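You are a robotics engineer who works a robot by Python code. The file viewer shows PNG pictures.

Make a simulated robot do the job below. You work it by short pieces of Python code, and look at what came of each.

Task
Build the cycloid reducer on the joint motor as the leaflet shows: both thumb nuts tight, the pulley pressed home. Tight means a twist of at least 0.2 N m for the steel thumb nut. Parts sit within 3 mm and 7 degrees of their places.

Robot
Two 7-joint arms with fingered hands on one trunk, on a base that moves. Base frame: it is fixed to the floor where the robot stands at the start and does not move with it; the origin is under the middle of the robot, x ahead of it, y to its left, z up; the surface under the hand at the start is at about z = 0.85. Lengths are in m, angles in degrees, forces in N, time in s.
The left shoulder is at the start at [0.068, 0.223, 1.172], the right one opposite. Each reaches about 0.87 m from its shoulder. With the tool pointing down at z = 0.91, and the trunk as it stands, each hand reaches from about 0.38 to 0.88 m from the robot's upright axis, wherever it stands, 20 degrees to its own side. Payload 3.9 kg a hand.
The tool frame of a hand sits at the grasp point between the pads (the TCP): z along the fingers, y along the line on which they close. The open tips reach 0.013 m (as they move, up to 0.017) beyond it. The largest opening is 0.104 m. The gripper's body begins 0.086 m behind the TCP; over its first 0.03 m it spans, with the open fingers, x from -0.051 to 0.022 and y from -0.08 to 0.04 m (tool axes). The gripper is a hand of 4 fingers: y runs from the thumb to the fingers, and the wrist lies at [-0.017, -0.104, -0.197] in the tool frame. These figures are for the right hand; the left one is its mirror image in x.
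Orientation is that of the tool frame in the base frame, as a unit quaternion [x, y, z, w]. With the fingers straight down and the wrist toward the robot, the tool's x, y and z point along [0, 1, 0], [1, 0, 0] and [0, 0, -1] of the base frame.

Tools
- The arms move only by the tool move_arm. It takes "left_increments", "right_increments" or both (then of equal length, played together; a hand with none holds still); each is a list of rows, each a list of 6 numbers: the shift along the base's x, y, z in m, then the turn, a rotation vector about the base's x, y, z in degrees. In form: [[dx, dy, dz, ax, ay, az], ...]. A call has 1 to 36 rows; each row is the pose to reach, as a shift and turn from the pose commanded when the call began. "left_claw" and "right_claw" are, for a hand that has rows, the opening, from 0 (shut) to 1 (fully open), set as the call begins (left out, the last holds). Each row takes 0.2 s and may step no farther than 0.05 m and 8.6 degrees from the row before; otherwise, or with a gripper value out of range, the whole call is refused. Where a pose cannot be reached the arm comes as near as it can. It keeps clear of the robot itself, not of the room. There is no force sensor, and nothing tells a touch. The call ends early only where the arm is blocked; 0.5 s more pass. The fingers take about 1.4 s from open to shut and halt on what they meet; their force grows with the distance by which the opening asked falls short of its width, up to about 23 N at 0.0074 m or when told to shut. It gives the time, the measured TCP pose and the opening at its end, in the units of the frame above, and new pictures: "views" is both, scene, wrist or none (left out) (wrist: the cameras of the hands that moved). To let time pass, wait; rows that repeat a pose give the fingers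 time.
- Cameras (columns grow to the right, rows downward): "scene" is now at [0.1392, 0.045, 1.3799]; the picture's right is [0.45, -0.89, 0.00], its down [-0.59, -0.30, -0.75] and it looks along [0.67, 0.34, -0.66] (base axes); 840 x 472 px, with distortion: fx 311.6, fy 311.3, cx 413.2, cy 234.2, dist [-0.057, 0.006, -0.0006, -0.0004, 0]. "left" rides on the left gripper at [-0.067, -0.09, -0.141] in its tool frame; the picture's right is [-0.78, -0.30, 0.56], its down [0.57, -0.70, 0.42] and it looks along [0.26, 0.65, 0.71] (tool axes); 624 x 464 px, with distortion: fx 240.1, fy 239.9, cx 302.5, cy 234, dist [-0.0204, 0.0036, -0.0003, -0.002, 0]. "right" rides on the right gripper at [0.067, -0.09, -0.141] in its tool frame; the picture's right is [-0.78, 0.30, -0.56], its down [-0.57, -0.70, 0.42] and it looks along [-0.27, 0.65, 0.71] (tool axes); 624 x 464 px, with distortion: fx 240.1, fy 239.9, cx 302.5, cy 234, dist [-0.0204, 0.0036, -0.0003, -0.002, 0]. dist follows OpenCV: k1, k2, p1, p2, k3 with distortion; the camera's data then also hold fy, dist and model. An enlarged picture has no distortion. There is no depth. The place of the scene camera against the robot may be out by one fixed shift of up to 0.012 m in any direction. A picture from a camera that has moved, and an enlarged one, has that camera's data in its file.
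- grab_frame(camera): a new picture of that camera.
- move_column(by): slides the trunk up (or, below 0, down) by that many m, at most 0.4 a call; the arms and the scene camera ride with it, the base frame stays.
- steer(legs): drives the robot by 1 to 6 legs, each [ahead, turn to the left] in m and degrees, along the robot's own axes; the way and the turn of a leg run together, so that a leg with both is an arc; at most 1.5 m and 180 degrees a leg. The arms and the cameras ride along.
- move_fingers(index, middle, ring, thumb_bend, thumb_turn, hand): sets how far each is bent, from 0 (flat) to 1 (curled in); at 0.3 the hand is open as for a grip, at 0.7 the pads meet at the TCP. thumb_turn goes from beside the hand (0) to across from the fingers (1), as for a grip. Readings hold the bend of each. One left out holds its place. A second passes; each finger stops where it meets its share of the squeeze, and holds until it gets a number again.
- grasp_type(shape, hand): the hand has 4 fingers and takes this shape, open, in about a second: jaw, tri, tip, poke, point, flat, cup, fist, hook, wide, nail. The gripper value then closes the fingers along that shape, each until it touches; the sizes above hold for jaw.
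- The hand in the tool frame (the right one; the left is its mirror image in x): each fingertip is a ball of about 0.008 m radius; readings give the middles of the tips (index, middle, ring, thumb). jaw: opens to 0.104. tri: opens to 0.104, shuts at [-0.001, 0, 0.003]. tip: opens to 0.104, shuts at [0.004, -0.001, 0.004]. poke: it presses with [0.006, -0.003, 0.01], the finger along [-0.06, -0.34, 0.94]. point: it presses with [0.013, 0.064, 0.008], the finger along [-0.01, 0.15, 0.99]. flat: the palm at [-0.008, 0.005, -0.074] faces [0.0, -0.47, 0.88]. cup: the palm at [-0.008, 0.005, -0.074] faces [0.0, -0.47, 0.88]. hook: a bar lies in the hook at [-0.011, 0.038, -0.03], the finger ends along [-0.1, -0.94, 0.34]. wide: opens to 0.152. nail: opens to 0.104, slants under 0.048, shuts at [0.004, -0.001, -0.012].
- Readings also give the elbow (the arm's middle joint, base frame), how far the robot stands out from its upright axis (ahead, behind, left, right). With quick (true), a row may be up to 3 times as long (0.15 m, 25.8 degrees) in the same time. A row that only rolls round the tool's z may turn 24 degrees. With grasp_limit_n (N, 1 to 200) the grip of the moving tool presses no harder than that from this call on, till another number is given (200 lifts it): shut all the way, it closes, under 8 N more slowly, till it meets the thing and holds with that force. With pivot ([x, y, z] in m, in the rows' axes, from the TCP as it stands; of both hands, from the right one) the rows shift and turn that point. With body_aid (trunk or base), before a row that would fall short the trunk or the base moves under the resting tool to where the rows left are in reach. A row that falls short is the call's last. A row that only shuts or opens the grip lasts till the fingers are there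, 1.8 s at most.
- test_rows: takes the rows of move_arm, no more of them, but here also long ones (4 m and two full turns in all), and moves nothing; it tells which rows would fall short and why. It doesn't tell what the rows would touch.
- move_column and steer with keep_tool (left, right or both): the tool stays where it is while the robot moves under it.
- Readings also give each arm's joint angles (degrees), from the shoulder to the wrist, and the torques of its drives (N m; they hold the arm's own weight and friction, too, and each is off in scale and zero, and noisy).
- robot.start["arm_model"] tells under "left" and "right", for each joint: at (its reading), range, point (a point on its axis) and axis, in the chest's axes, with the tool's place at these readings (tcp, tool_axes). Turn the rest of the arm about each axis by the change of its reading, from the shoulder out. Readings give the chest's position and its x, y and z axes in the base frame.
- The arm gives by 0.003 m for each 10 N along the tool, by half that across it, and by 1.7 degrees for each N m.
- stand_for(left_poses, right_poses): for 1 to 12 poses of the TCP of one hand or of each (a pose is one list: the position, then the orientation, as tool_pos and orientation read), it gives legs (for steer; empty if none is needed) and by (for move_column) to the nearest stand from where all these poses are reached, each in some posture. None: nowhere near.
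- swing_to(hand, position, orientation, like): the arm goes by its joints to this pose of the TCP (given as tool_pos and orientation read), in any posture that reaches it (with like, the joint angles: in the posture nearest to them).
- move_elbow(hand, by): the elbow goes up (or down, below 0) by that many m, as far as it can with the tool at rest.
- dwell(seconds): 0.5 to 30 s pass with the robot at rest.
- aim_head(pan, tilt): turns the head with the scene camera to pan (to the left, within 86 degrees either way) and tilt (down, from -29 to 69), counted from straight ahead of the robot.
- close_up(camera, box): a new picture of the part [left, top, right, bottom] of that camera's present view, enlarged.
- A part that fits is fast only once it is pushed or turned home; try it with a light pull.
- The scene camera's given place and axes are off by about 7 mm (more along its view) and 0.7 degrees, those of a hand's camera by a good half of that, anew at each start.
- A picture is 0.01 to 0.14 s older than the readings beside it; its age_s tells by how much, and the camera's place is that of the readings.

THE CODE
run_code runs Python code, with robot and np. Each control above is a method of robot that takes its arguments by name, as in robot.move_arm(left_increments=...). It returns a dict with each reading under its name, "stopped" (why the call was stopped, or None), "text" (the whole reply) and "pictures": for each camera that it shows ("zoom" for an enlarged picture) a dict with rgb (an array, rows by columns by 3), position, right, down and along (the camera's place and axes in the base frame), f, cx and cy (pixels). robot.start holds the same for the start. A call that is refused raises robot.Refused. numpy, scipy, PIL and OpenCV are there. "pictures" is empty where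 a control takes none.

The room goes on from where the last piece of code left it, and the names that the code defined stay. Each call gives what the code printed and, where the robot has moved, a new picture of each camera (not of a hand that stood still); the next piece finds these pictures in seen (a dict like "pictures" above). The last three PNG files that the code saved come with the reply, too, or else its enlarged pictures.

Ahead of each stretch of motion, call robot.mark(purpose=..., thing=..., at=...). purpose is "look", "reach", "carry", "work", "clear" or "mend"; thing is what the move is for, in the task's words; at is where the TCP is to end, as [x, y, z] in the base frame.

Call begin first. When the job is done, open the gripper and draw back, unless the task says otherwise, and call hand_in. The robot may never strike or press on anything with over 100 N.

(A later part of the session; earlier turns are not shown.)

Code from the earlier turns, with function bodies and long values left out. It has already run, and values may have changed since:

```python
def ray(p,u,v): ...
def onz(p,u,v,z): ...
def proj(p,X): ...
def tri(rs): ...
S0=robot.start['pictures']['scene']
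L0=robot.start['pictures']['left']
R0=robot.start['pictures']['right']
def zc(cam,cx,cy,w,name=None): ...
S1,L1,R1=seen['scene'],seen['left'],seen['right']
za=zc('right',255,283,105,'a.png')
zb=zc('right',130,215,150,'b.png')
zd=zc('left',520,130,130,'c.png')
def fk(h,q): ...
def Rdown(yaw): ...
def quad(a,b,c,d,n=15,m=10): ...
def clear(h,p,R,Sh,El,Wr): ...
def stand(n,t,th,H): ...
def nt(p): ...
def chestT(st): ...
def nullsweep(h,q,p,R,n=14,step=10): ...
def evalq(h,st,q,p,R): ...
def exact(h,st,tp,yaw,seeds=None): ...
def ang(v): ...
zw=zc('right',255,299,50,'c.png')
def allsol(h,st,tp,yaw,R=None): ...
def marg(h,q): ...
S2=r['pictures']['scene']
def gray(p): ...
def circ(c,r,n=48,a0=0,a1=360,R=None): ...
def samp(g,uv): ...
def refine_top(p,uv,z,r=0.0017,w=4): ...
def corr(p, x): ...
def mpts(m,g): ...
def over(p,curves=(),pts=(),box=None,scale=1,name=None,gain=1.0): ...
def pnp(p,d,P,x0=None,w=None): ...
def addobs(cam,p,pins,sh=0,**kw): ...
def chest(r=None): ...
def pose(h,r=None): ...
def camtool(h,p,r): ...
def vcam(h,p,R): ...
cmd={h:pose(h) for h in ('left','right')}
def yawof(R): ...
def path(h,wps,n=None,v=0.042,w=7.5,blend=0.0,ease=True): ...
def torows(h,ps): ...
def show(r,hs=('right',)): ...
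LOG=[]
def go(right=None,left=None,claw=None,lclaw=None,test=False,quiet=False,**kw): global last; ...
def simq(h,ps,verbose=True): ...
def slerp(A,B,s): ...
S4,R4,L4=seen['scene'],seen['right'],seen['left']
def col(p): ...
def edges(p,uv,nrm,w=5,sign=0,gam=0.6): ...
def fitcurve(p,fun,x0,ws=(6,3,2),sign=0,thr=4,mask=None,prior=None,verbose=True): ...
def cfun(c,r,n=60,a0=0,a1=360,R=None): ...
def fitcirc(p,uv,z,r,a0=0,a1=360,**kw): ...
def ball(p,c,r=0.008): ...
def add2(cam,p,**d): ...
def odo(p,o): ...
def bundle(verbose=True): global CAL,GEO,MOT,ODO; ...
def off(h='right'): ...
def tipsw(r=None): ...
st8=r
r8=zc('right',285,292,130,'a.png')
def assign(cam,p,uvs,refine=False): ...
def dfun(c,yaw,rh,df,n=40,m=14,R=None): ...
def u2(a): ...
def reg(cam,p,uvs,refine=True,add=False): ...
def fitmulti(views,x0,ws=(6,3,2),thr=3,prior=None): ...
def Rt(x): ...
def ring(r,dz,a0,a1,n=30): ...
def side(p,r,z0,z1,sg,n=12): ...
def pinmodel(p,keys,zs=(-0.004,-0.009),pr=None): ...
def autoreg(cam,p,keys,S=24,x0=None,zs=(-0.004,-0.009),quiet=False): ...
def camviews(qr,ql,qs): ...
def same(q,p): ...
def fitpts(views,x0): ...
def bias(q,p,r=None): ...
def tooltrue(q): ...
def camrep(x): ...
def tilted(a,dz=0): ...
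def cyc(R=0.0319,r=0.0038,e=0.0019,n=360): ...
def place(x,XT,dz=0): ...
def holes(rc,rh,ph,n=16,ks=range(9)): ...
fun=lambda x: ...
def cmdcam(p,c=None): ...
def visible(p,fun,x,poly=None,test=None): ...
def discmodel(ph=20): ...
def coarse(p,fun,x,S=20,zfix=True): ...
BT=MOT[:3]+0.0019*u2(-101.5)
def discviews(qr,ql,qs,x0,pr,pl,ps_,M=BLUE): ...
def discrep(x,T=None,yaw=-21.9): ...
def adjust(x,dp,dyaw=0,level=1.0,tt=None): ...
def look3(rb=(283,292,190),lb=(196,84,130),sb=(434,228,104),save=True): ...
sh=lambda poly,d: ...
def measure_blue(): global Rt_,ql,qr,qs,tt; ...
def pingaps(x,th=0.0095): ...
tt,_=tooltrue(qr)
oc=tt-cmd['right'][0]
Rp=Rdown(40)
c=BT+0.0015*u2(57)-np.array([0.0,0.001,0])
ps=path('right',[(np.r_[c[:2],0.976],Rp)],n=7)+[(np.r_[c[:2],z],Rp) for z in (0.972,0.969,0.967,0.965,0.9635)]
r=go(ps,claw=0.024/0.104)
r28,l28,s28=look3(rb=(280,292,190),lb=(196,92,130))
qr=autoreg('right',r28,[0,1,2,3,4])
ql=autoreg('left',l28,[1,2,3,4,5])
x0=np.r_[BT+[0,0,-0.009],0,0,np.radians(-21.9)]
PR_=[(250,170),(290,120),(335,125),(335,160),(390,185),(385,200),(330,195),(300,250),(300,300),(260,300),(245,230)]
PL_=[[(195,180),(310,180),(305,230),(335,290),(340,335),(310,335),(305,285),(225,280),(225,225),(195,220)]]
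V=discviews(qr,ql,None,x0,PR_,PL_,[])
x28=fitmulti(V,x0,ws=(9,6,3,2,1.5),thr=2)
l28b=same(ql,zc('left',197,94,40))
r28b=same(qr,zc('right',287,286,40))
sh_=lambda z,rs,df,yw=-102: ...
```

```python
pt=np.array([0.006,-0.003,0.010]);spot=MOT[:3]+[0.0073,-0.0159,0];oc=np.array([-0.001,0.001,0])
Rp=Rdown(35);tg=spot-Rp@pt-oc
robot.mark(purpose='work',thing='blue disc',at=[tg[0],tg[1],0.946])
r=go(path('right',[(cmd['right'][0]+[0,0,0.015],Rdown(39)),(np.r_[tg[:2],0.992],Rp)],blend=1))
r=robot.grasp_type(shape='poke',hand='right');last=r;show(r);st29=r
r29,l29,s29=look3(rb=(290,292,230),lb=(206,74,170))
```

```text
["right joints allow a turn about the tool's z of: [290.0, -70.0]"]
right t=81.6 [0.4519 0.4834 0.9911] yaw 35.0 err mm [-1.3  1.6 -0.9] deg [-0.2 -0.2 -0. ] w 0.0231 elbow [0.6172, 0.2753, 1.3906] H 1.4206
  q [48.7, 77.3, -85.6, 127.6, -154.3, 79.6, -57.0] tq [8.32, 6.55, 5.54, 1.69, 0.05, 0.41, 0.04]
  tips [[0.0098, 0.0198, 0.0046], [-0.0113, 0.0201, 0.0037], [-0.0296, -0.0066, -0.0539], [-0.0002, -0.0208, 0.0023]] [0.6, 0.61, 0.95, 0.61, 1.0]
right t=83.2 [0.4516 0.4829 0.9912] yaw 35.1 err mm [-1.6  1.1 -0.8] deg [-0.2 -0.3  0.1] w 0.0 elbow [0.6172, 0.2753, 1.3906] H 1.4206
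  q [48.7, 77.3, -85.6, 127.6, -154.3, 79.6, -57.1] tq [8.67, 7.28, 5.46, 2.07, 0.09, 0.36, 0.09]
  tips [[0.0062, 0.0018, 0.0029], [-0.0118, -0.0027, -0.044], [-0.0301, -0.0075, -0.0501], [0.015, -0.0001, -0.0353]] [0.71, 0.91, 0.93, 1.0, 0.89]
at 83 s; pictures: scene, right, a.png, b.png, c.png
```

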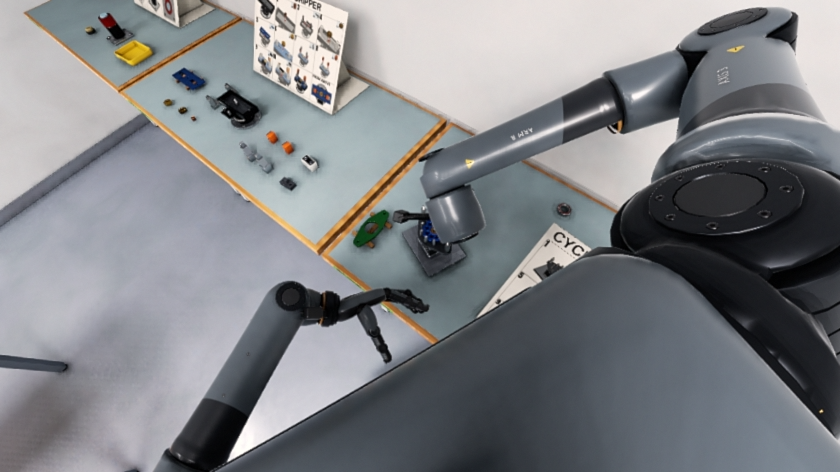

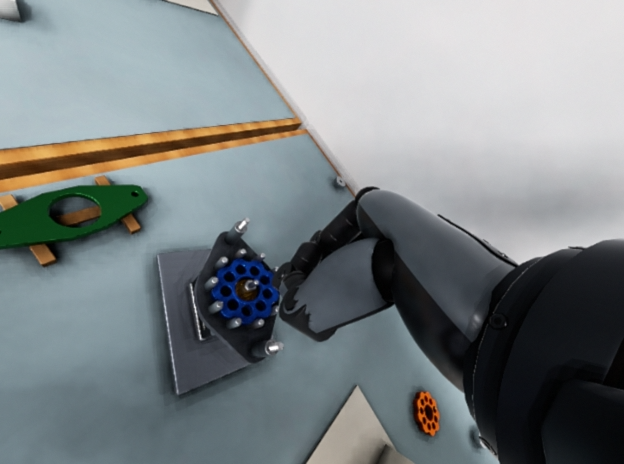

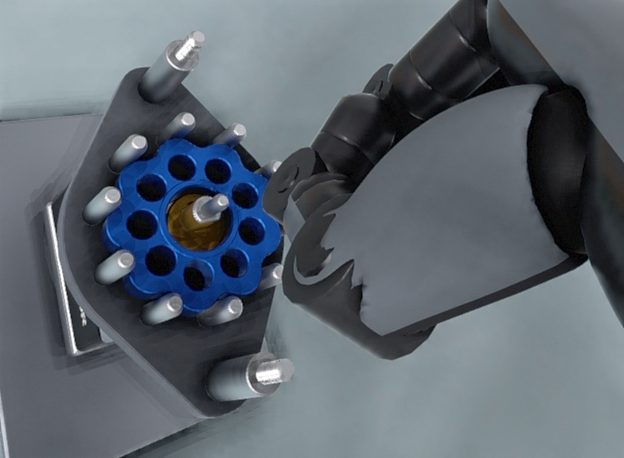

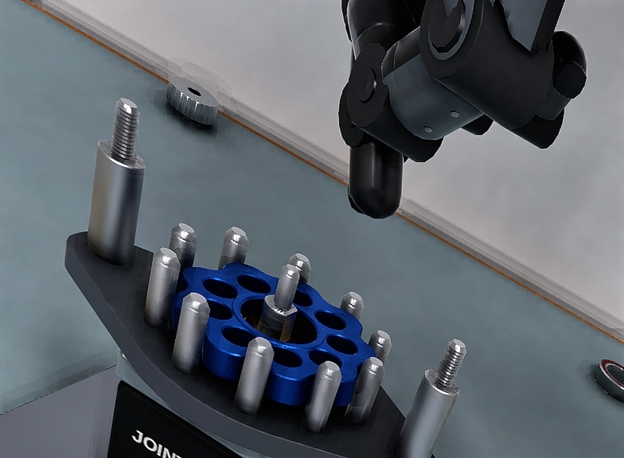

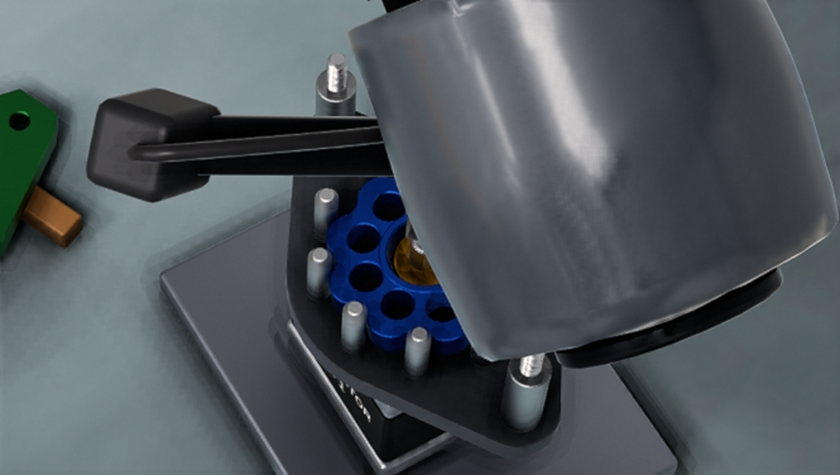

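```python
qr=autoreg('right',r29,[9,0,1,2,3,4,5]);tt,Rt_=tooltrue(qr);tip=tt+Rt_@np.array(last['right_fingertips'][0]);print((tip-MOT[:3])*1000)
want=MOT[:3]+[0.0066,-0.0146,-0.001];tg=cmd['right'][0]+want-tip
ps=[(tg+[0,0,dz],Rp) for dz in (0.034,0.022,0.012,0.007,0.0045,0.002,0)]
r=go(ps);st30=r
r30,l30,s30=look3(rb=(280,292,190),lb=(196,92,130))
```

```text
right shift [-1. -1.] dx [-0.1  1.   1.1  2.4  1.1  1.5] n 210 med 0.27
[ 10.7274 -14.2919  40.8741]
["right joints allow a turn about the tool's z of: [320.0, -10.0]"]
right t=85.1 [0.4462 0.4839 0.9492] yaw 35.1 err mm [-2.9  2.4 -0.9] deg [-0.2 -0.3  0.1] w 0.0 elbow [0.6135, 0.2862, 1.3613] H 1.4206
  q [45.5, 71.3, -87.2, 121.3, -158.8, 78.3, -55.0] tq [8.21, 6.62, 5.11, 2.15, -0.03, 0.44, 0.1]
  tips [[0.0073, 0.0008, 0.0029], [-0.0113, -0.0033, -0.0459], [-0.0299, -0.0064, -0.0539], [0.0064, -0.0032, -0.0398]] [0.71, 0.93, 0.95, 1.0, 1.0]
at 85 s; pictures: scene, right, a.png, b.png, c.png
```

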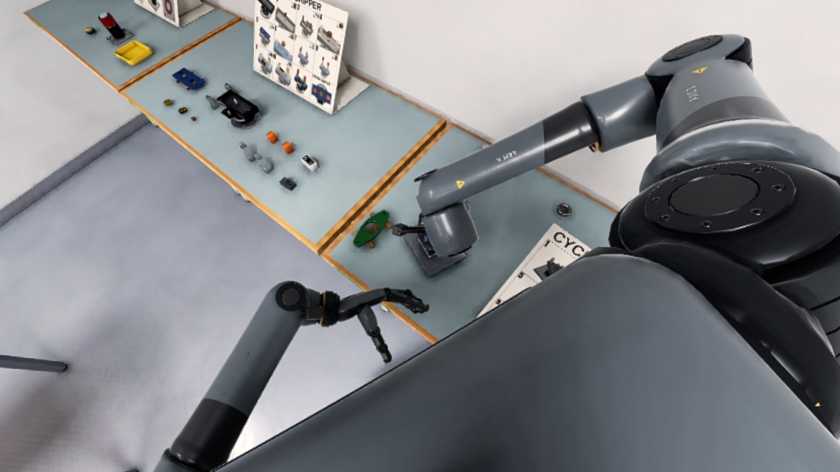

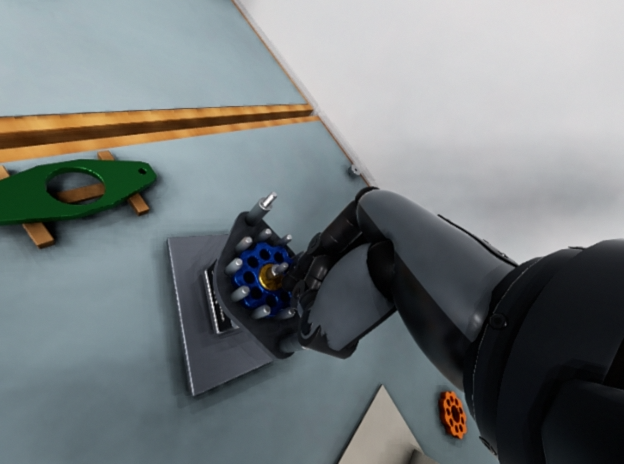

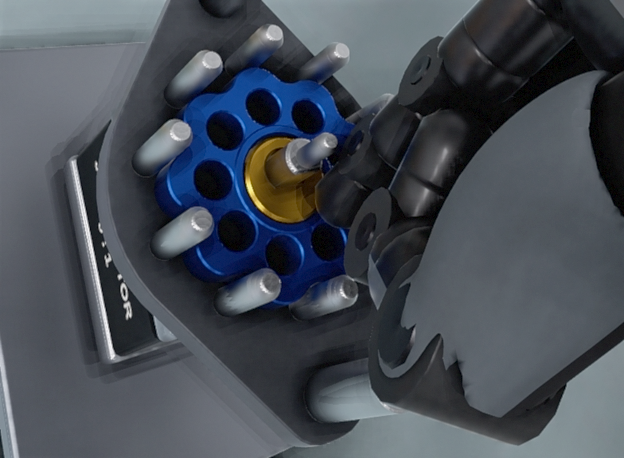

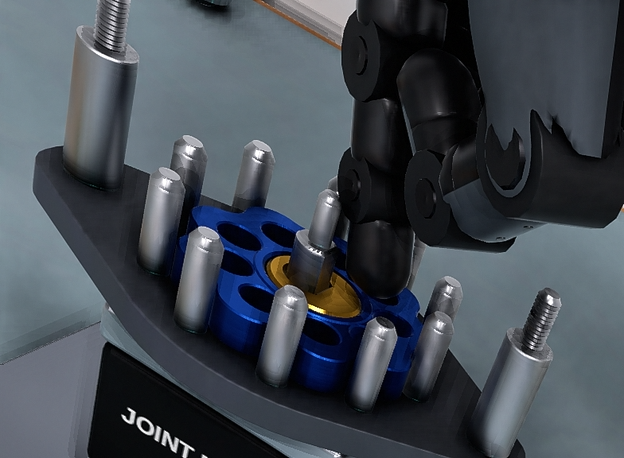

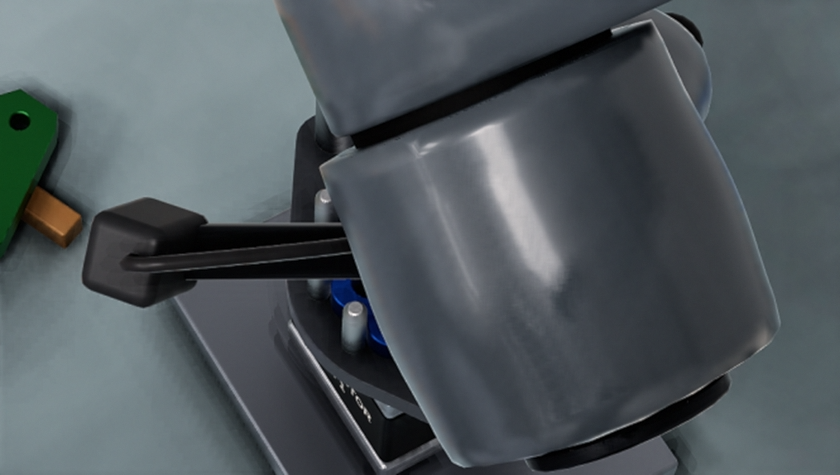

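```python
qr=autoreg('right',r30,[9,0,1,2,3,4,5]);ql=autoreg('left',l30,[0,1,2,3,4,5,9])
x0=np.r_[BT+[0,0,-0.0129],0,0,np.radians(-21.9)]
V=discviews(qr,ql,None,x0,[(190,100),(240,70),(290,85),(330,115),(300,135),(245,160),(250,210),(310,230),(300,275),(215,260),(190,190)],[[(195,200),(305,200),(265,255),(275,290),(265,330),(225,310),(225,225)]],[]);x30=fitmulti(V,x0,ws=(5,3,2,1.5),thr=2);discrep(x30)
cr=lambda p,c:corr(p,CAL[c])
A,Dd=cr(za,'right'),cr(zd,'left')
print('nut2',tri([ray(A,170,74),ray(Dd,84,355)]))
print('pulley',tri([ray(A,515,197),ray(Dd,316,114)]))
print('hub top',tri([ray(A,511,369),ray(Dd,525,105)]))
W=cr(zw,'right');c,r_,u=fitcirc(W,(319,230),0.858,0.0102,ws=(4,2));print('wcam',c,r_)
a=onz(W,301,205,0.858);b=onz(W,337,205,0.858);print('flat',ang(b-a)+90)
print('orange',onz(cr(zb,'right'),490,404,0.8575),'bearing',onz(cr(zb,'right'),404,170,0.856))
R8=cr(LOG[[i for i,(rr,_) in enumerate(LOG) if rr is st8][0]][0]['pictures'].get('right',r8),'right') if False else None
R1c,L1c,L0c,R0c,L4c=cr(R1,'right'),cr(L1,'left'),cr(L0,'left'),cr(R0,'right'),cr(L4,'left')
print('TL',tri([ray(L1c,443,210),ray(R1c,62,228),ray(L0c,416,117),ray(R0c,1,58),ray(L4c,408,34)]))
print('TR',tri([ray(cr(S0,'scene'),663,226),ray(cr(S1,'scene'),592,330),ray(L4c,538,174),ray(cr(S2,'scene'),331,153)]))
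print('BL',tri([ray(L1c,503,299),ray(R1c,15,353),ray(L0c,511,267),ray(L4c,304,241)]))
print('BR',tri([ray(R1c,224,417),ray(R0c,276,436),ray(L4c,456,289)]))
print('KL',onz(L4c,297,166,0.85),onz(L0c,430,203,0.85))
```

```text
right shift [-6. -1.] dx [0.7 1.3 1.1 4.2 3.3 3.2] n 210 med 0.3
left shift [-1. -4.] dx [-0.1  0.6  0.1 -1.5 -0.8  2.2] n 209 med 0.16
fit [(117, 0.32), (69, 0.37)] sd [0.11 0.05 0.16 6.98 3.67 3.04]
centre-target [ -0.47   0.1  -13.22] tilt [ 0.33 -0.18] yaw err 1.45
nut2 (array([0.771 , 0.0727, 0.8644]), [0.00024768132905942373, 0.0002476813290594577])
pulley (array([ 0.8246, -0.13  ,  0.8668]), [0.00034008531486015234, 0.0003400853148599658])
hub top (array([ 0.7168, -0.1505,  0.9011]), [0.00025903213307430415, 0.00025903213307412683])
fit n=60 med 0.07 px
wcam [ 0.7015 -0.058   0.858 ] 0.011039256630560152
flat 30.482693104506325
orange [0.6779 0.1968 0.8575] bearing [0.7874 0.3402 0.856 ]
TL (array([0.5311, 0.3119, 1.1139]), [0.0018401364862012212, 0.0008176587200682966, 0.00021556689160193526, 0.0016927402014249378, 0.0012788335673384645])
TR (array([ 0.567 , -0.1043,  1.1156]), [0.0024572075985636347, 0.003044429498760699, 0.0035636970115959492, 0.0020213746488245555])
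BL (array([0.3835, 0.2979, 0.8503]), [0.0017334081348400027, 0.0010284616796506455, 0.0010648719182432184, 0.0007279266750512685])
BR (array([ 0.4187, -0.1131,  0.8624]), [0.0010248158286338884, 0.0011810945175199368, 0.00024316276764540606])
KL [0.5776 0.3165 0.85  ] [0.5732 0.3156 0.85  ]
at 85 s; pictures: none, as the robot has not moved
```

```python
TL=np.array([0.531,0.312,1.116]);TR=np.array([0.567,-0.106,1.117]);BL=np.array([0.383,0.299,0.85]);BR=np.array([0.419,-0.119,0.85]);KL=np.array([0.576,0.316,0.85]);KR=np.array([0.612,-0.102,0.85])
LEAF=np.vstack([quad(TL,TR,BL,BR,30,14),quad(TL,TR,KL,KR,30,10)])
wc=np.array([0.7015,-0.058,0.858]);Rg=Rdown(-92);tg=wc-Rg@np.array([0.0042,-0.0005,0])-np.array([-0.001,0.001,0]);p0=cmd['right'][0]
ps=path('right',[(p0+[0,0,0.05],Rdown(32)),((0.62,0.45,1.03),Rdown(-20)),((0.72,0.30,1.04),Rdown(-70)),((0.715,0.05,1.02),Rg),(np.r_[tg[:2],0.96],Rg),(np.r_[tg[:2],0.91],Rg)],blend=3)
print(len(ps));qe,c=simq('right',ps[1::2]+[(np.r_[tg[:2],0.863],Rg)]);t=go(ps,test=True)
sv_=(cmd['right'],last)
cmd['right']=(np.r_[tg[:2],0.88],Rg);last=dict(last);last['right_joint angles']=qe
hov=np.r_[MOT[:2],0.98]
ps2=path('right',[(np.r_[tg[:2],0.96],Rg),((0.715,0.05,1.02),Rdown(-100)),((0.70,0.32,1.04),Rdown(-140)),((0.56,0.48,1.03),Rdown(-190)),(hov+[0.01,0,0.025],Rdown(-224)),(hov,Rdown(-224))],blend=3)
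print(len(ps2));simq('right',ps2[1::2])
cmd['right'],last=sv_
```

```text
31
[0.449 0.482 0.955] 35 True [  46   72  -87  123 -158   78  -55] c 0.093 [0.61 0.28 1.37]
[0.459 0.48  0.987] 30 True [  47   77  -85  126 -153   81  -54] c 0.109 [0.62 0.28 1.39]
[0.498 0.473 1.009] 17 True [  48   82  -82  125 -145   83  -49] c 0.101 [0.63 0.26 1.41]
[0.546 0.464 1.017] 2 True [  47   86  -79  121 -137   83  -45] c 0.089 [0.63 0.24 1.42]
[0.594 0.454 1.025] -12 True [  46   90  -78  114 -129   83  -42] c 0.091 [0.63 0.23 1.43]
[0.633 0.428 1.031] -27 True [  45   94  -77  109 -121   83  -37] c 0.089 [0.63 0.21 1.45]
[0.663 0.385 1.034] -42 True [  42   98  -77  107 -113   82  -32] c 0.083 [0.63 0.19 1.46]
[0.692 0.341 1.037] -56 True [  39  103  -79  102 -105   79  -28] c 0.092 [0.63 0.18 1.48]
[0.715 0.289 1.038] -69 True [ 35 108 -81  99 -97  75 -26] c 0.108 [0.62 0.16 1.49]
[0.718 0.214 1.033] -78 True [ 30 115 -86 101 -91  67 -25] c 0.110 [0.61 0.14 1.52]
[0.717 0.132 1.027] -85 True [ 24 119 -94 102 -86  56 -27] c 0.106 [0.6  0.13 1.53]
[0.713 0.052 1.013] -91 True [  19  120 -102   99  -79   45  -31] c 0.097 [0.6  0.12 1.54]
[ 0.704 -0.021  0.979] -92 True [  14  113 -111   93  -73   31  -36] c 0.076 [0.61 0.12 1.51]
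[ 0.699 -0.057  0.93 ] -92 True [  10  102 -115   84  -65   23  -40] c 0.060 [0.62 0.13 1.45]
[ 0.698 -0.059  0.91 ] -92 True [   9   98 -115   81  -63   22  -40] c 0.055 [0.62 0.13 1.43]
[ 0.698 -0.059  0.863] -92 True [   7   89 -115   72  -58   22  -41] c 0.048 [0.62 0.13 1.39]
every row is in reach
right fingertips at the last pose, as now bent (base frame): [[0.704, -0.058, 0.907], [0.686, -0.055, 0.956], [0.668, -0.05, 0.964], [0.704, -0.055, 0.95]]
29
[ 0.698 -0.059  0.886] -92 True [   8   93 -115   76  -61   22  -40] c 0.051 [0.62 0.13 1.41]
[ 0.699 -0.054  0.933] -92 True [  12  103 -116   85  -65   24  -39] c 0.061 [0.62 0.13 1.46]
[ 0.706 -0.009  0.988] -96 True [  19  115 -114   93  -70   35  -37] c 0.079 [0.61 0.12 1.51]
[0.712 0.066 1.017] -103 True [  25  119 -106   95  -70   51  -30] c 0.094 [0.6  0.12 1.53]
[0.71  0.146 1.027] -114 True [  30  116 -100   92  -65   64  -19] c 0.089 [0.61 0.13 1.52]
[0.705 0.228 1.033] -126 True [ 34 109 -95  86 -59  74  -7] c 0.071 [0.62 0.15 1.49]
[0.696 0.304 1.038] -139 True [ 38 102 -91  79 -52  80   5] c 0.064 [0.63 0.17 1.47]
[0.665 0.36  1.037] -153 True [ 40  98 -89  79 -45  79  20] c 0.079 [0.63 0.19 1.45]
[0.624 0.407 1.035] -167 True [ 41  96 -88  83 -39  71  35] c 0.087 [0.63 0.2  1.45]
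[0.583 0.453 1.031] 178 True [ 42  95 -87  87 -34  61  50] c 0.121 [0.63 0.2  1.44]
[0.538 0.483 1.025] 163 True [ 41  94 -87  95 -31  47  63] c 0.093 [0.63 0.2  1.44]
[0.491 0.494 1.014] 149 True [ 40  95 -88 105 -31  30  75] c 0.059 [0.63 0.2  1.44]
[0.451 0.501 0.994] 138 True [ 40  91 -92 110 -33  15  86] c 0.068 [0.63 0.21 1.43]
[0.439 0.502 0.981] 136 True [ 40  89 -93 110 -34  11  88] c 0.073 [0.63 0.22 1.42]
at 85 s; pictures: scene
```

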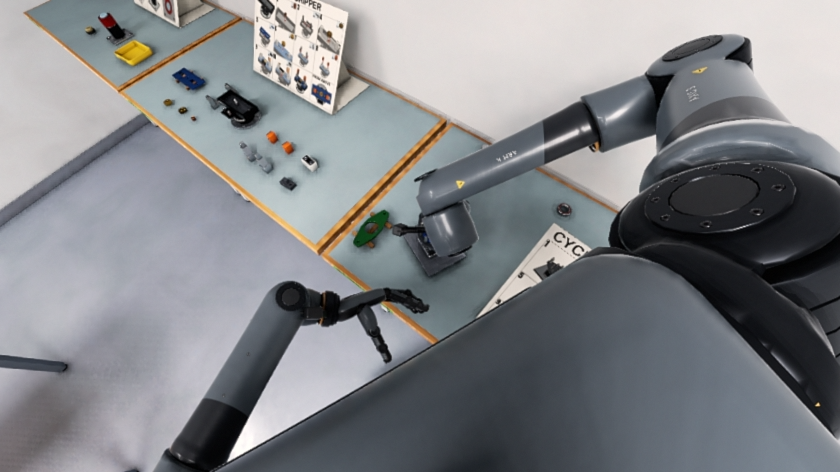

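```python
ps=path('right',[(p0+[0,0,0.05],Rdown(32)),((0.62,0.45,1.03),Rdown(-20)),((0.72,0.30,1.04),Rdown(-70)),((0.715,0.05,1.02),Rg),(np.r_[tg[:2],0.97],Rg),(np.r_[tg[:2],0.935],Rg)],blend=3)
robot.mark(purpose='reach',thing='white cam',at=[tg[0],tg[1],0.863])
r=go(ps)
r=robot.grasp_type(shape='tip',hand='right');last=r;st31=r
C,Rb=chest();P_=fk('right',last['right_joint angles'])[2]@Rb.T+C;print('clear',clear('right',*pose('right'),P_[1],P_[3],P_[5]))
r31=zc('right',256,302,80,'a.png');h31=zc('right',285,200,130,'b.png')
```

```text
["right joints allow a turn about the tool's z of: [280.0, -10.0]"]
right t=91.4 [ 0.6972 -0.0579  0.9349] yaw -91.9 err mm [-1.1  1.5 -0.1] deg [0.2 0.1 0.1] w 0.0 elbow [0.6219, 0.1266, 1.4625] H 1.4202
  q [10.4, 103.2, -115.6, 85.5, -65.9, 23.0, -39.5] tq [-2.97, 16.01, -2.99, -3.52, -0.32, 0.72, 0.13]
  tips [[0.0068, 0.0009, 0.0024], [-0.0113, -0.0033, -0.0459], [-0.0299, -0.0064, -0.0539], [0.0064, -0.0032, -0.0398]] [0.71, 0.93, 0.95, 1.0, 1.0]
clear 0.058742933460040406
at 93 s; pictures: scene, right, a.png, b.png
```

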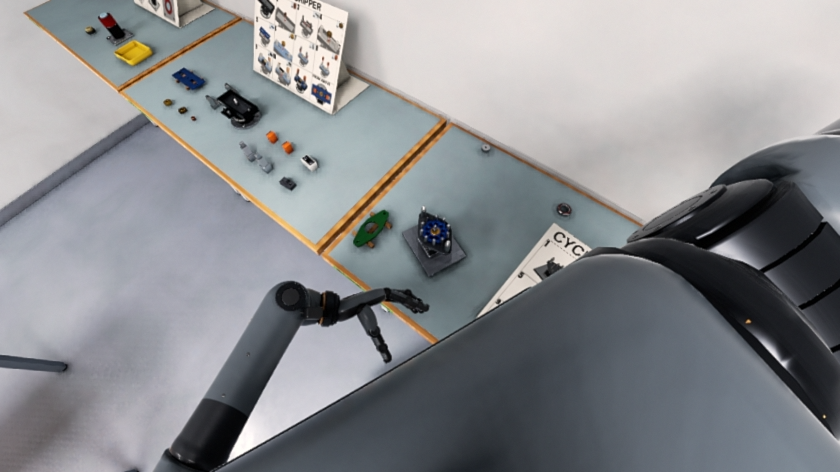

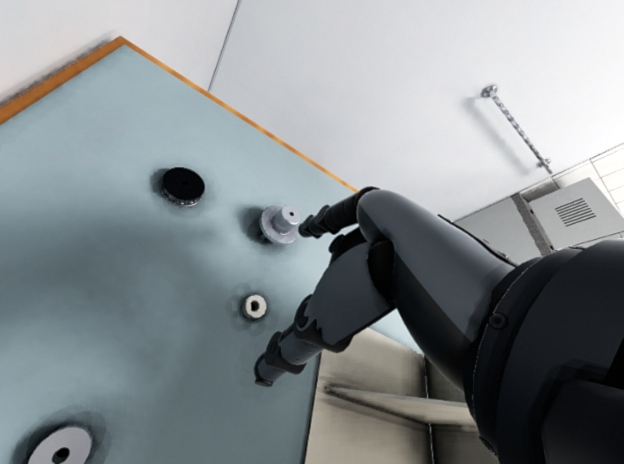

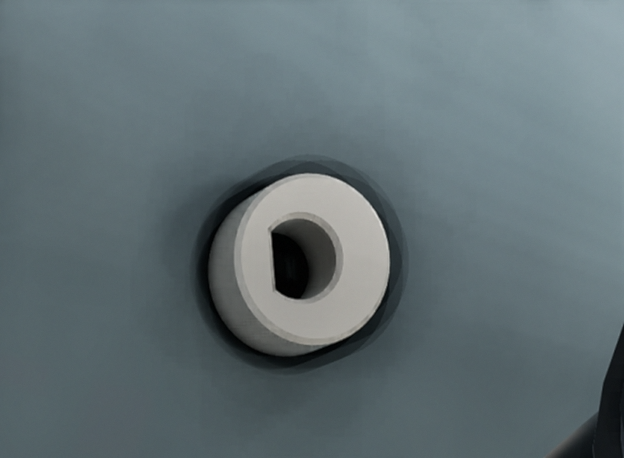

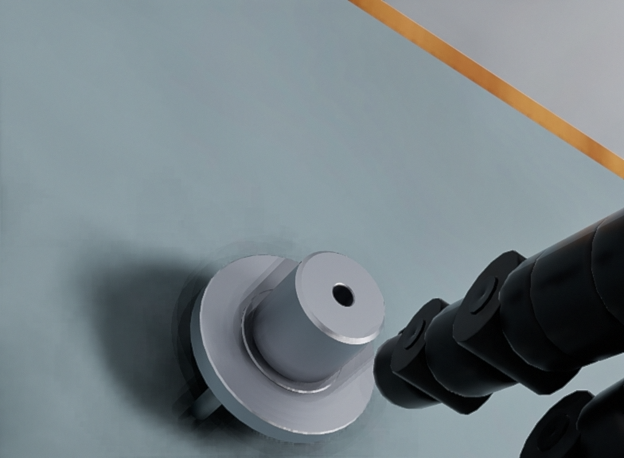

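```python
c31=cmd['right'];h31=zc('right',274,224,80);pu31=zc('right',182,186,80)
q=cmdcam(r31);x0=np.r_[onz(q,316,256,0.8595),0,0]
V=[(q,ring(0.0102,0,0,360,70)),(q,ring(0.011,-0.0008,0,100,20)),(q,ring(0.011,-0.0092,0,100,25))]
x31=fitmulti(V,x0,ws=(3,2,1.5),prior=np.array([1,1,1,0.003,0.003]));print(x31)
xd=fitmulti([(q,lambda y:dfun([y[0],y[1],x31[2]],y[2]*1000,y[3],y[4]))],np.r_[(x31[:3]+0.002*u2(30))[:2],0.030,0.0059,0.0044],ws=(3,2,1.2));print((xd[:2]-x31[:2])*1000,xd[2:]*1000)
over(q,[v[1](x31)[0] for v in V]+[(dfun([xd[0],xd[1],x31[2]],xd[2]*1000,xd[3],xd[4])[0],1)],box=[190,150,410,380],scale=3.5,name='a.png')
over(h31,name='b.png',gain=1.5);over(pu31,name='c.png',gain=1.8);
```

```text
fit [(70, 0.5), (20, 0.32), (25, 0.13)] sd [0.13 0.16 0.43 6.39 3.88]
[ 0.702  -0.0582  0.8637 -0.0053  0.0006]
fit [(54, 0.11)] sd [0.04 0.04 1.08 0.03 0.06]
[1.8049 1.1667] [30.9731  5.6914  3.8864]
at 93 s; pictures: a.png, b.png, c.png
```

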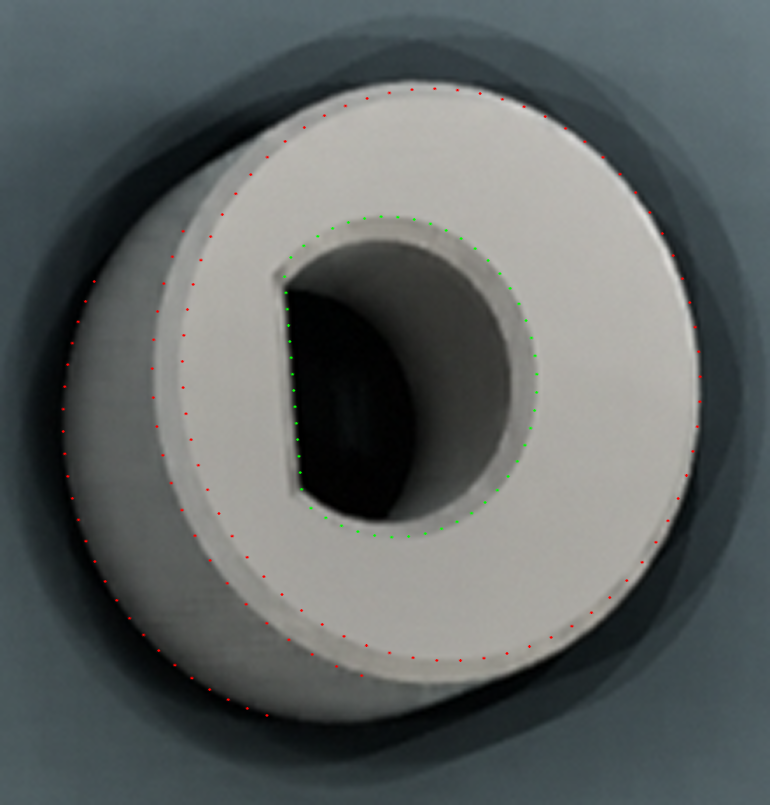

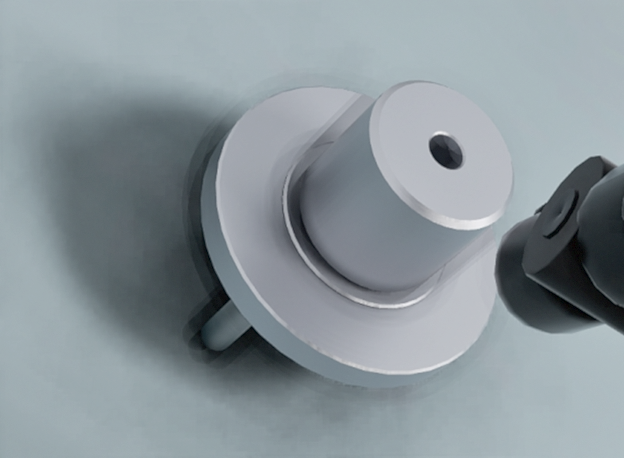

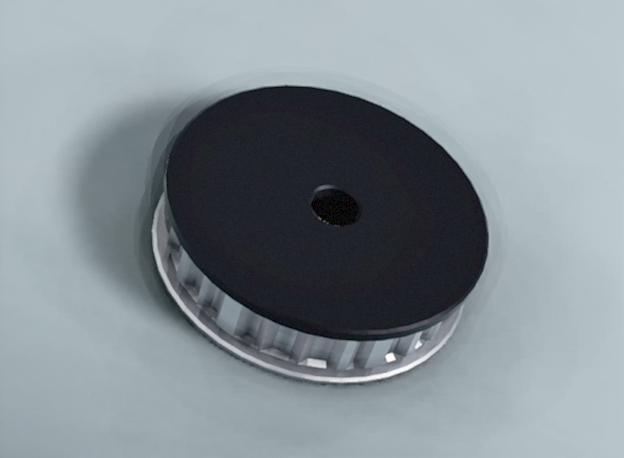

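```python
u31=proj(q,x31[:3]);q31=q;wc=onz(q,*u31,0.859);tg=wc-Rg@np.array([0.0042,-0.0005,0]);print(wc)
r=go(path('right',[(np.r_[tg[:2],0.877],Rg)],n=8),claw=0.032/0.104);st32=r
r32=zc('right',290,290,130,'a.png');q=cmdcam(r32)
x0=coarse(q,ring(0.0102,0,0,360,70),np.r_[wc,0,0]);V=[(q,ring(0.0102,0,0,360,70)),(q,ring(0.011,-0.0008,0,90,20)),(q,ring(0.011,-0.0092,0,90,25))]
x32=fitmulti(V,x0,ws=(3,2,1.5),prior=np.array([1,1,1,0.003,0.003]));t,R=cmd['right'];print(x32,R.T@(x32[:3]-t)*1000)
print(tri([ray(q31,*u31),ray(q,*proj(q,x32[:3]))]))
over(q,[v[1](x32)[0] for v in V],box=[190,130,400,340],scale=3.5,name='b.png');
```

```text
[ 0.7005 -0.06    0.859 ]
["right joints allow a turn about the tool's z of: [280.0, -10.0]"]
right t=94.6 [ 0.6953 -0.0609  0.878 ] yaw -91.9 err mm [-1.  -0.5  1. ] deg [0.2 0.1 0.1] w 0.0355 elbow [0.6209, 0.1304, 1.4031] H 1.4201
  q [7.1, 91.8, -114.4, 75.5, -61.1, 21.7, -39.7] tq [-2.72, 16.17, -3.25, -3.61, -0.19, 0.73, 0.02]
  tips [[0.0084, 0.0228, 0.0051], [-0.0113, -0.0033, -0.0459], [-0.0299, -0.0064, -0.0539], [0.0001, -0.0289, 0.0031]] [0.58, 0.93, 0.95, 0.53, 1.0]
fit [(67, 0.37), (20, 0.15), (25, 0.09)] sd [0.16 0.2  0.41 4.42 3.77]
[ 0.7008 -0.0575  0.8612 -0.0012 -0.0001] [ 4.4055 -3.0023 15.7849]
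(array([ 0.6988, -0.0611,  0.8552]), [0.0006752278339674806, 0.0006752278339674133])
at 95 s; pictures: scene, right, a.png, b.png
```

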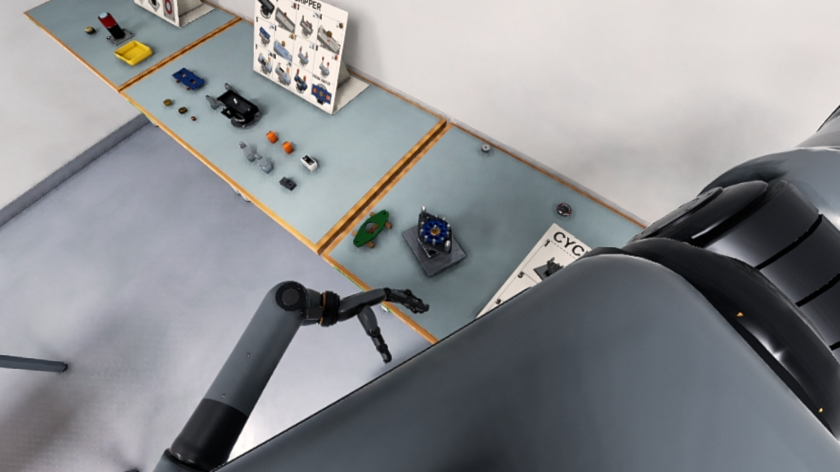

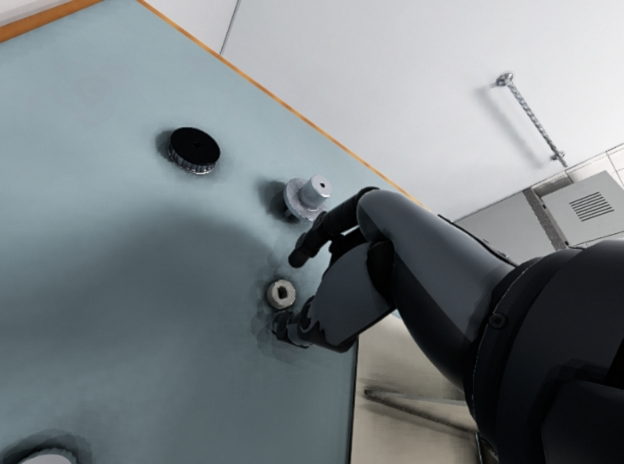

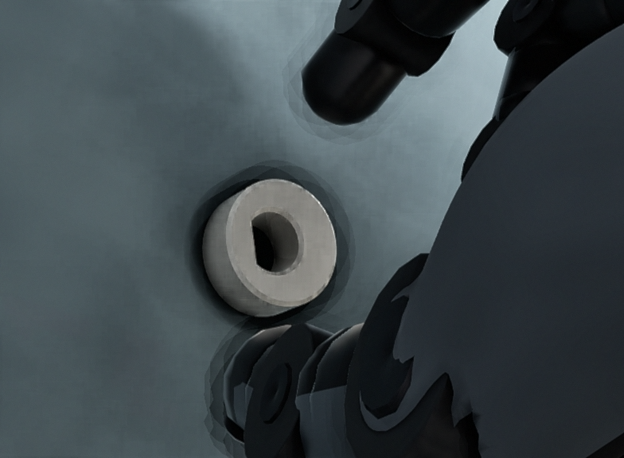

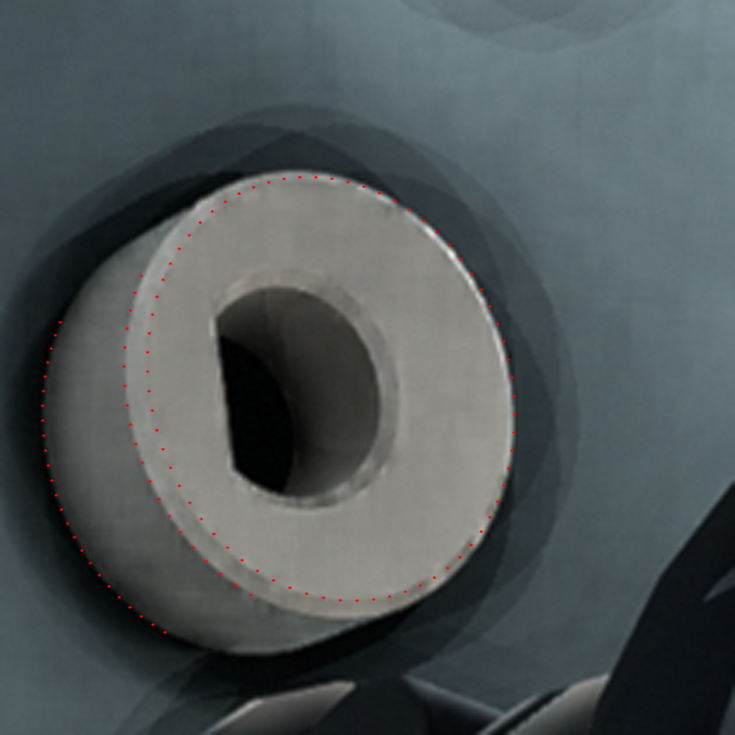

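```python
def camV(q,x,arcs=None):
    az=ang(q['position']-x[:3])
    return [(q,ring(0.011,-0.0008,az-115,az+115,60)),(q,ring(0.0102,0,az+160,az+200,12)),(q,ring(0.011,-0.0092,az-60,az+60,25))]
V=camV(q,x32);x32=fitmulti(V,x32,ws=(2,1.5),prior=np.array([1,1,1,0.003,0.003]));it=R.T@(x32[:3]-t);print(x32,it*1000)
it=R.T@(onz(q,*proj(q,x32[:3]),0.5*(x32[2]+0.858))-t);print(it*1000)
tg=t+R@np.array([it[0]-0.0042,(it[1]+0.0005)*0.5,0]);tg[2]=0.8625
r=go(path('right',[(tg,Rg)],n=3))
r=go([cmd['right']],claw=0,grasp_limit_n=5)
r=go([(tg+[0,0,dz],Rg) for dz in (0.003,0.009,0.016)]);st33=r
r33=zc('right',295,285,110,'a.png')
```

```text
fit [(60, 0.21), (12, 0.32), (25, 0.23)] sd [0.17 0.21 0.45 3.74 3.79]
[ 0.7003 -0.0582  0.8598 -0.0016 -0.0001] [ 3.8794 -2.2878 17.2207]
[ 3.5199 -1.811  18.1103]
["right joints allow a turn about the tool's z of: [100.0, -10.0]"]
right t=95.6 [ 0.6948 -0.0599  0.8633] yaw -91.9 err mm [-0.8 -0.2  0.8] deg [ 0.1 -0.   0.1] w 0.0301 elbow [0.6219, 0.1281, 1.3874] H 1.4202
  q [6.3, 88.9, -114.0, 72.7, -60.1, 21.6, -39.6] tq [-2.19, 14.6, -3.52, -2.56, -0.24, 0.55, 0.07]
  tips [[0.0095, 0.0219, 0.0036], [-0.0113, -0.0033, -0.0459], [-0.0299, -0.0064, -0.0539], [0.0005, -0.0249, 0.0021]] [0.58, 0.93, 0.95, 0.58, 1.0]
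["right joints allow a turn about the tool's z of: [100.0, -10.0]"]
right t=96.7 [ 0.6943 -0.0601  0.8631] yaw -91.9 err mm [-1.3 -0.4  0.6] deg [0.1 0.1 0.1] w 0.017 elbow [0.6219, 0.1281, 1.3874] H 1.4201
  q [6.4, 88.9, -114.0, 72.7, -60.2, 21.7, -39.6] tq [-2.47, 15.87, -2.18, -2.97, -0.04, 0.33, 0.01]
  tips [[0.0084, 0.014, 0.0035], [-0.0108, -0.0031, -0.049], [-0.0302, -0.007, -0.0561], [-0.0009, -0.0177, 0.0035]] [0.65, 0.94, 0.96, 0.63, 1.0]
["right joints allow a turn about the tool's z of: [280.0, -10.0]"]
right t=97.8 [ 0.6944 -0.0584  0.8775] yaw -91.9 err mm [-1.2  1.3 -1. ] deg [0.2 0.1 0.1] w 0.0143 elbow [0.6242, 0.1303, 1.4032] H 1.4201
  q [7.3, 91.9, -114.3, 75.7, -61.8, 21.7, -39.0] tq [-3.06, 16.25, -3.37, -3.33, -0.21, 0.63, 0.08]
  tips [[0.009, 0.0089, 0.0035], [-0.0112, -0.0032, -0.0543], [-0.0301, -0.0056, -0.0628], [0.0007, -0.0119, 0.0025]] [0.7, 0.99, 1.0, 0.64, 1.0]
at 98 s; pictures: scene, right, a.png
```

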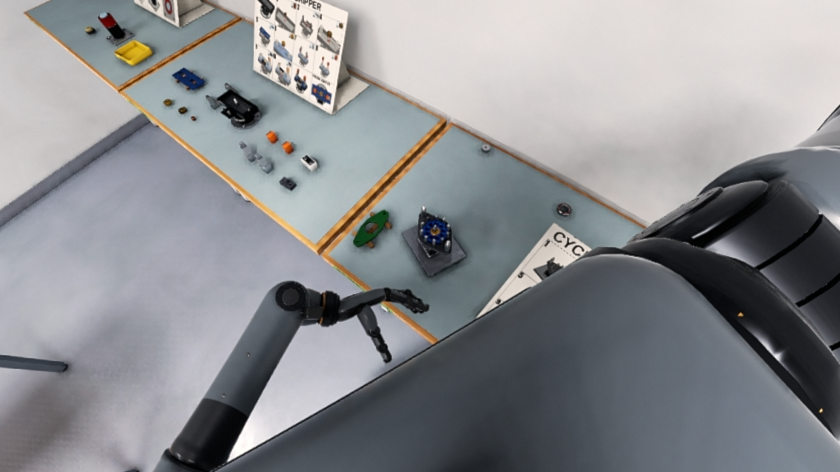

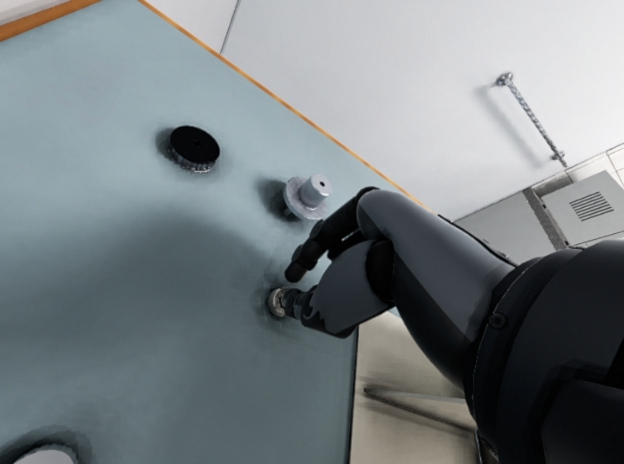

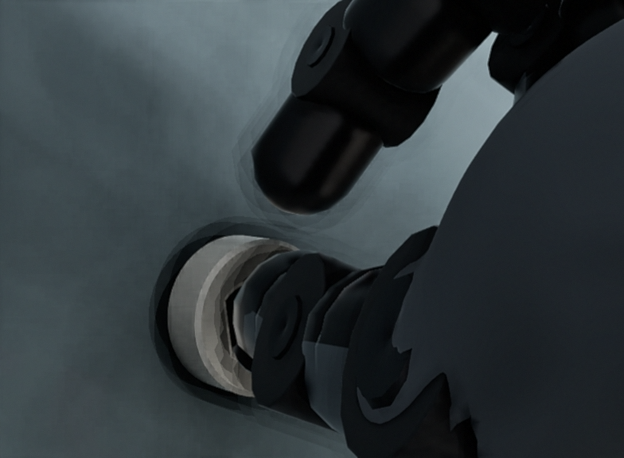

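```python
p0=cmd['right'][0];robot.mark(purpose='mend',thing='white cam',at=[p0[0],p0[1]+0.008,0.851])
r=go(path('right',[(p0+[0,0.003,0.012],Rg),(p0+[0,0.012,0.024],Rg)],n=3))
r=robot.grasp_type(shape='nail',hand='right');last=r;show(r)
r34=zc('right',272,292,110,'a.png');q=cmdcam(r34)
```

```text
["right joints allow a turn about the tool's z of: [280.0, -10.0]"]
right t=99.0 [ 0.6961 -0.0472  0.9034] yaw -91.9 err mm [0.5 0.5 0.9] deg [0.1 0.1 0.1] w 0.0 elbow [0.6248, 0.1326, 1.4279] H 1.4201
  q [10.5, 97.2, -114.9, 81.0, -66.6, 23.8, -36.1] tq [-2.96, 15.43, -3.03, -3.64, -0.15, 0.62, 0.05]
  tips [[0.0063, 0.0033, 0.0043], [-0.0115, -0.0029, -0.0478], [-0.03, -0.0072, -0.0551], [-0.0007, -0.0069, 0.003]] [0.7, 0.94, 0.96, 0.7, 1.0]
right t=100.0 [ 0.6959 -0.0471  0.9032] yaw -91.9 err mm [0.3 0.6 0.7] deg [0.2 0.1 0.1] w 0.0946 elbow [0.6248, 0.1326, 1.4279] H 1.4201
  q [10.5, 97.2, -114.8, 81.0, -66.5, 23.7, -36.2] tq [-2.5, 16.24, -3.1, -3.13, -0.26, 0.74, 0.08]
  tips [[0.0122, 0.055, 0.0051], [-0.0115, -0.0042, -0.0462], [-0.0293, -0.0067, -0.0541], [0.0003, -0.0564, 0.0022]] [0.33, 0.93, 0.95, 0.34, 0.98]
at 100 s; pictures: scene, right, a.png
```

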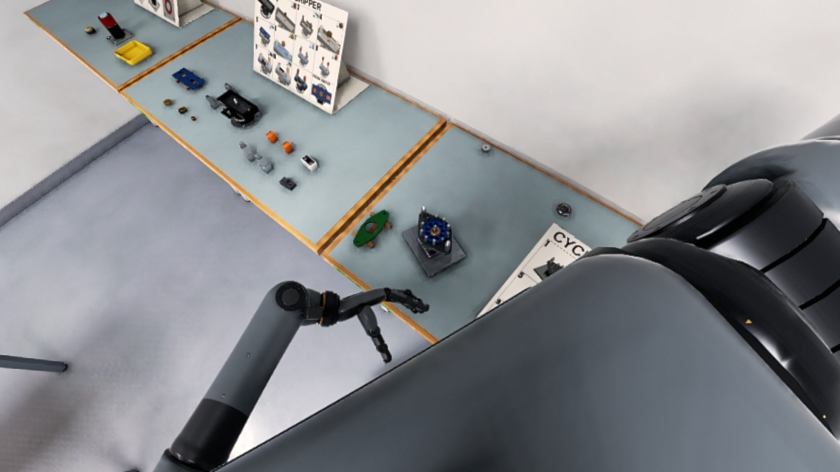

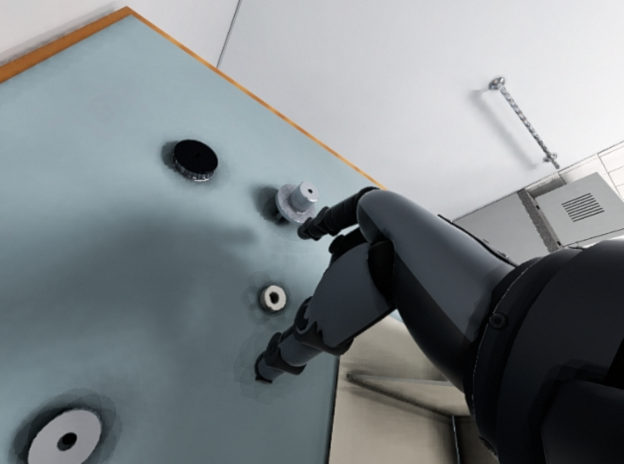

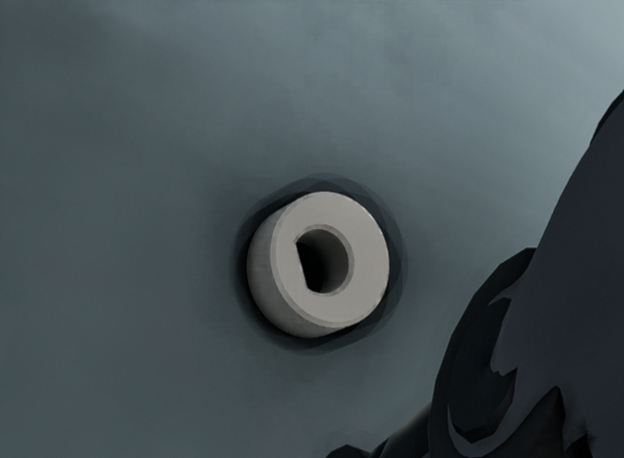

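```python
x0=np.r_[onz(q,333,257,0.859),0,0];V=camV(q,x0);x34=fitmulti(V,x0,ws=(4,2,1.5),prior=np.array([1,1,1,0.02,0.02]));print(x34)
wc=onz(q,*proj(q,x34[:3]),0.8585);print(wc)
xd=fitmulti([(q,lambda y:dfun([y[0],y[1],0.8585],y[2]*1000,0.0058,0.0039))],np.r_[(wc+0.002*u2(38))[:2],0.038],ws=(3,2,1.2));print((xd[:2]-wc[:2])*1000,xd[2:]*1000)
for yw in (-55,-65,-170,-185,-200,-215):
    Rg_=Rdown(yw);tg=wc-Rg_@np.array([0.005,-0.0007,0])
    ps=path('right',[(np.r_[tg[:2],0.89],Rg_),(np.r_[tg[:2],0.845],Rg_)]);qe,c=simq('right',ps,False);C,Rb=chest();print(yw,qe.round(),round(c,3),np.linalg.norm(Rb@fk('right',qe)[0]+C-ps[-1][0]).round(4))
```

```text
fit [(60, 0.19), (12, 0.32), (25, 0.22)] sd [0.18 0.21 0.5  7.1  8.05]
[ 0.6955 -0.05    0.8609 -0.0053 -0.0023]
[ 0.6946 -0.0512  0.8585]
fit [(54, 0.21)] sd [0.04 0.04 1.69]
[1.6205 1.42  ] [40.2177]
-55 [  12.   84. -115.   81. -144.   26.   15.] -0.002 0.0
-65 [  14.   84. -119.   77. -122.   21.    4.] 0.012 0.0
-170 [ -11.   71. -106.   37.   10.   68.  -35.] 0.035 0.0001
-185 [ -15.   63. -108.   22.   23.   79.  -26.] 0.04 0.0001
-200 [ -12.   57. -146.   20.   69.   87.  -21.] 0.044 0.0099
-215 [ -17.   54. -146.   15.   80.   90.   -9.] 0.037 0.0099
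at 100 s; pictures: none, as the robot has not moved
```

```python
Rg=Rdown(-180);tg=wc-Rg@np.array([0.0052,-0.0007,0])
ps=path('right',[(np.r_[tg[:2],0.895],Rdown(-150)),(np.r_[tg[:2],0.868],Rg)],blend=2);print(simq('right',ps,False));go(ps+[(np.r_[tg[:2],0.844],Rg)],test=True)
r=go(ps,claw=0.032/0.104);st35=r
r35=zc('right',292,285,140,'a.png');q=cmdcam(r35);t,R=cmd['right']
x0=coarse(q,ring(0.0105,0,0,360,70),np.r_[wc,0,0]);V=camV(q,x0);x35=fitmulti(V,x0,ws=(4,2,1.5),prior=np.array([1,1,1,0.003,0.003]));print(x35,R.T@(x35[:3]-t)*1000)
print(R.T@(onz(q,*proj(q,x35[:3]),0.8585)-t)*1000)
```

```text
(array([ -13.0532,   75.078 , -104.7482,   41.1061,   15.1523,   71.0279,  -30.6117]), np.float64(0.040563554513023514))
every row is in reach
right fingertips at the last pose, as now bent (base frame): [[0.639, -0.057, 0.84], [0.696, -0.034, 0.89], [0.7, -0.015, 0.898], [0.753, -0.045, 0.843]]
["right joints allow a turn about the tool's z of: [190.0, -100.0]"]
right t=105.7 [ 0.6939 -0.0447  0.8677] yaw -179.7 err mm [ 0.   1.3 -0.3] deg [-0.   0.2  0.3] w 0.0318 elbow [0.5907, 0.0802, 1.3269] H 1.418
  q [-12.7, 75.4, -104.9, 41.6, 14.8, 70.9, -30.6] tq [-5.14, 17.9, -2.51, -4.25, 0.08, 0.59, 0.04]
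  tips [[0.0086, 0.0217, -0.0119], [-0.0112, -0.0025, -0.0462], [-0.0301, -0.0084, -0.0542], [0.0007, -0.0238, -0.0135]] [0.7, 0.93, 0.95, 0.5, 1.0]
fit [(60, 0.21), (12, 0.29), (25, 0.25)] sd [0.23 0.16 0.43 4.28 3.84]
[ 0.6945 -0.0518  0.861  -0.0009 -0.0006] [ 5.8064 -0.6034  6.9771]
[4.7511 0.8651 9.5   ]
at 106 s; pictures: scene, right, a.png
```

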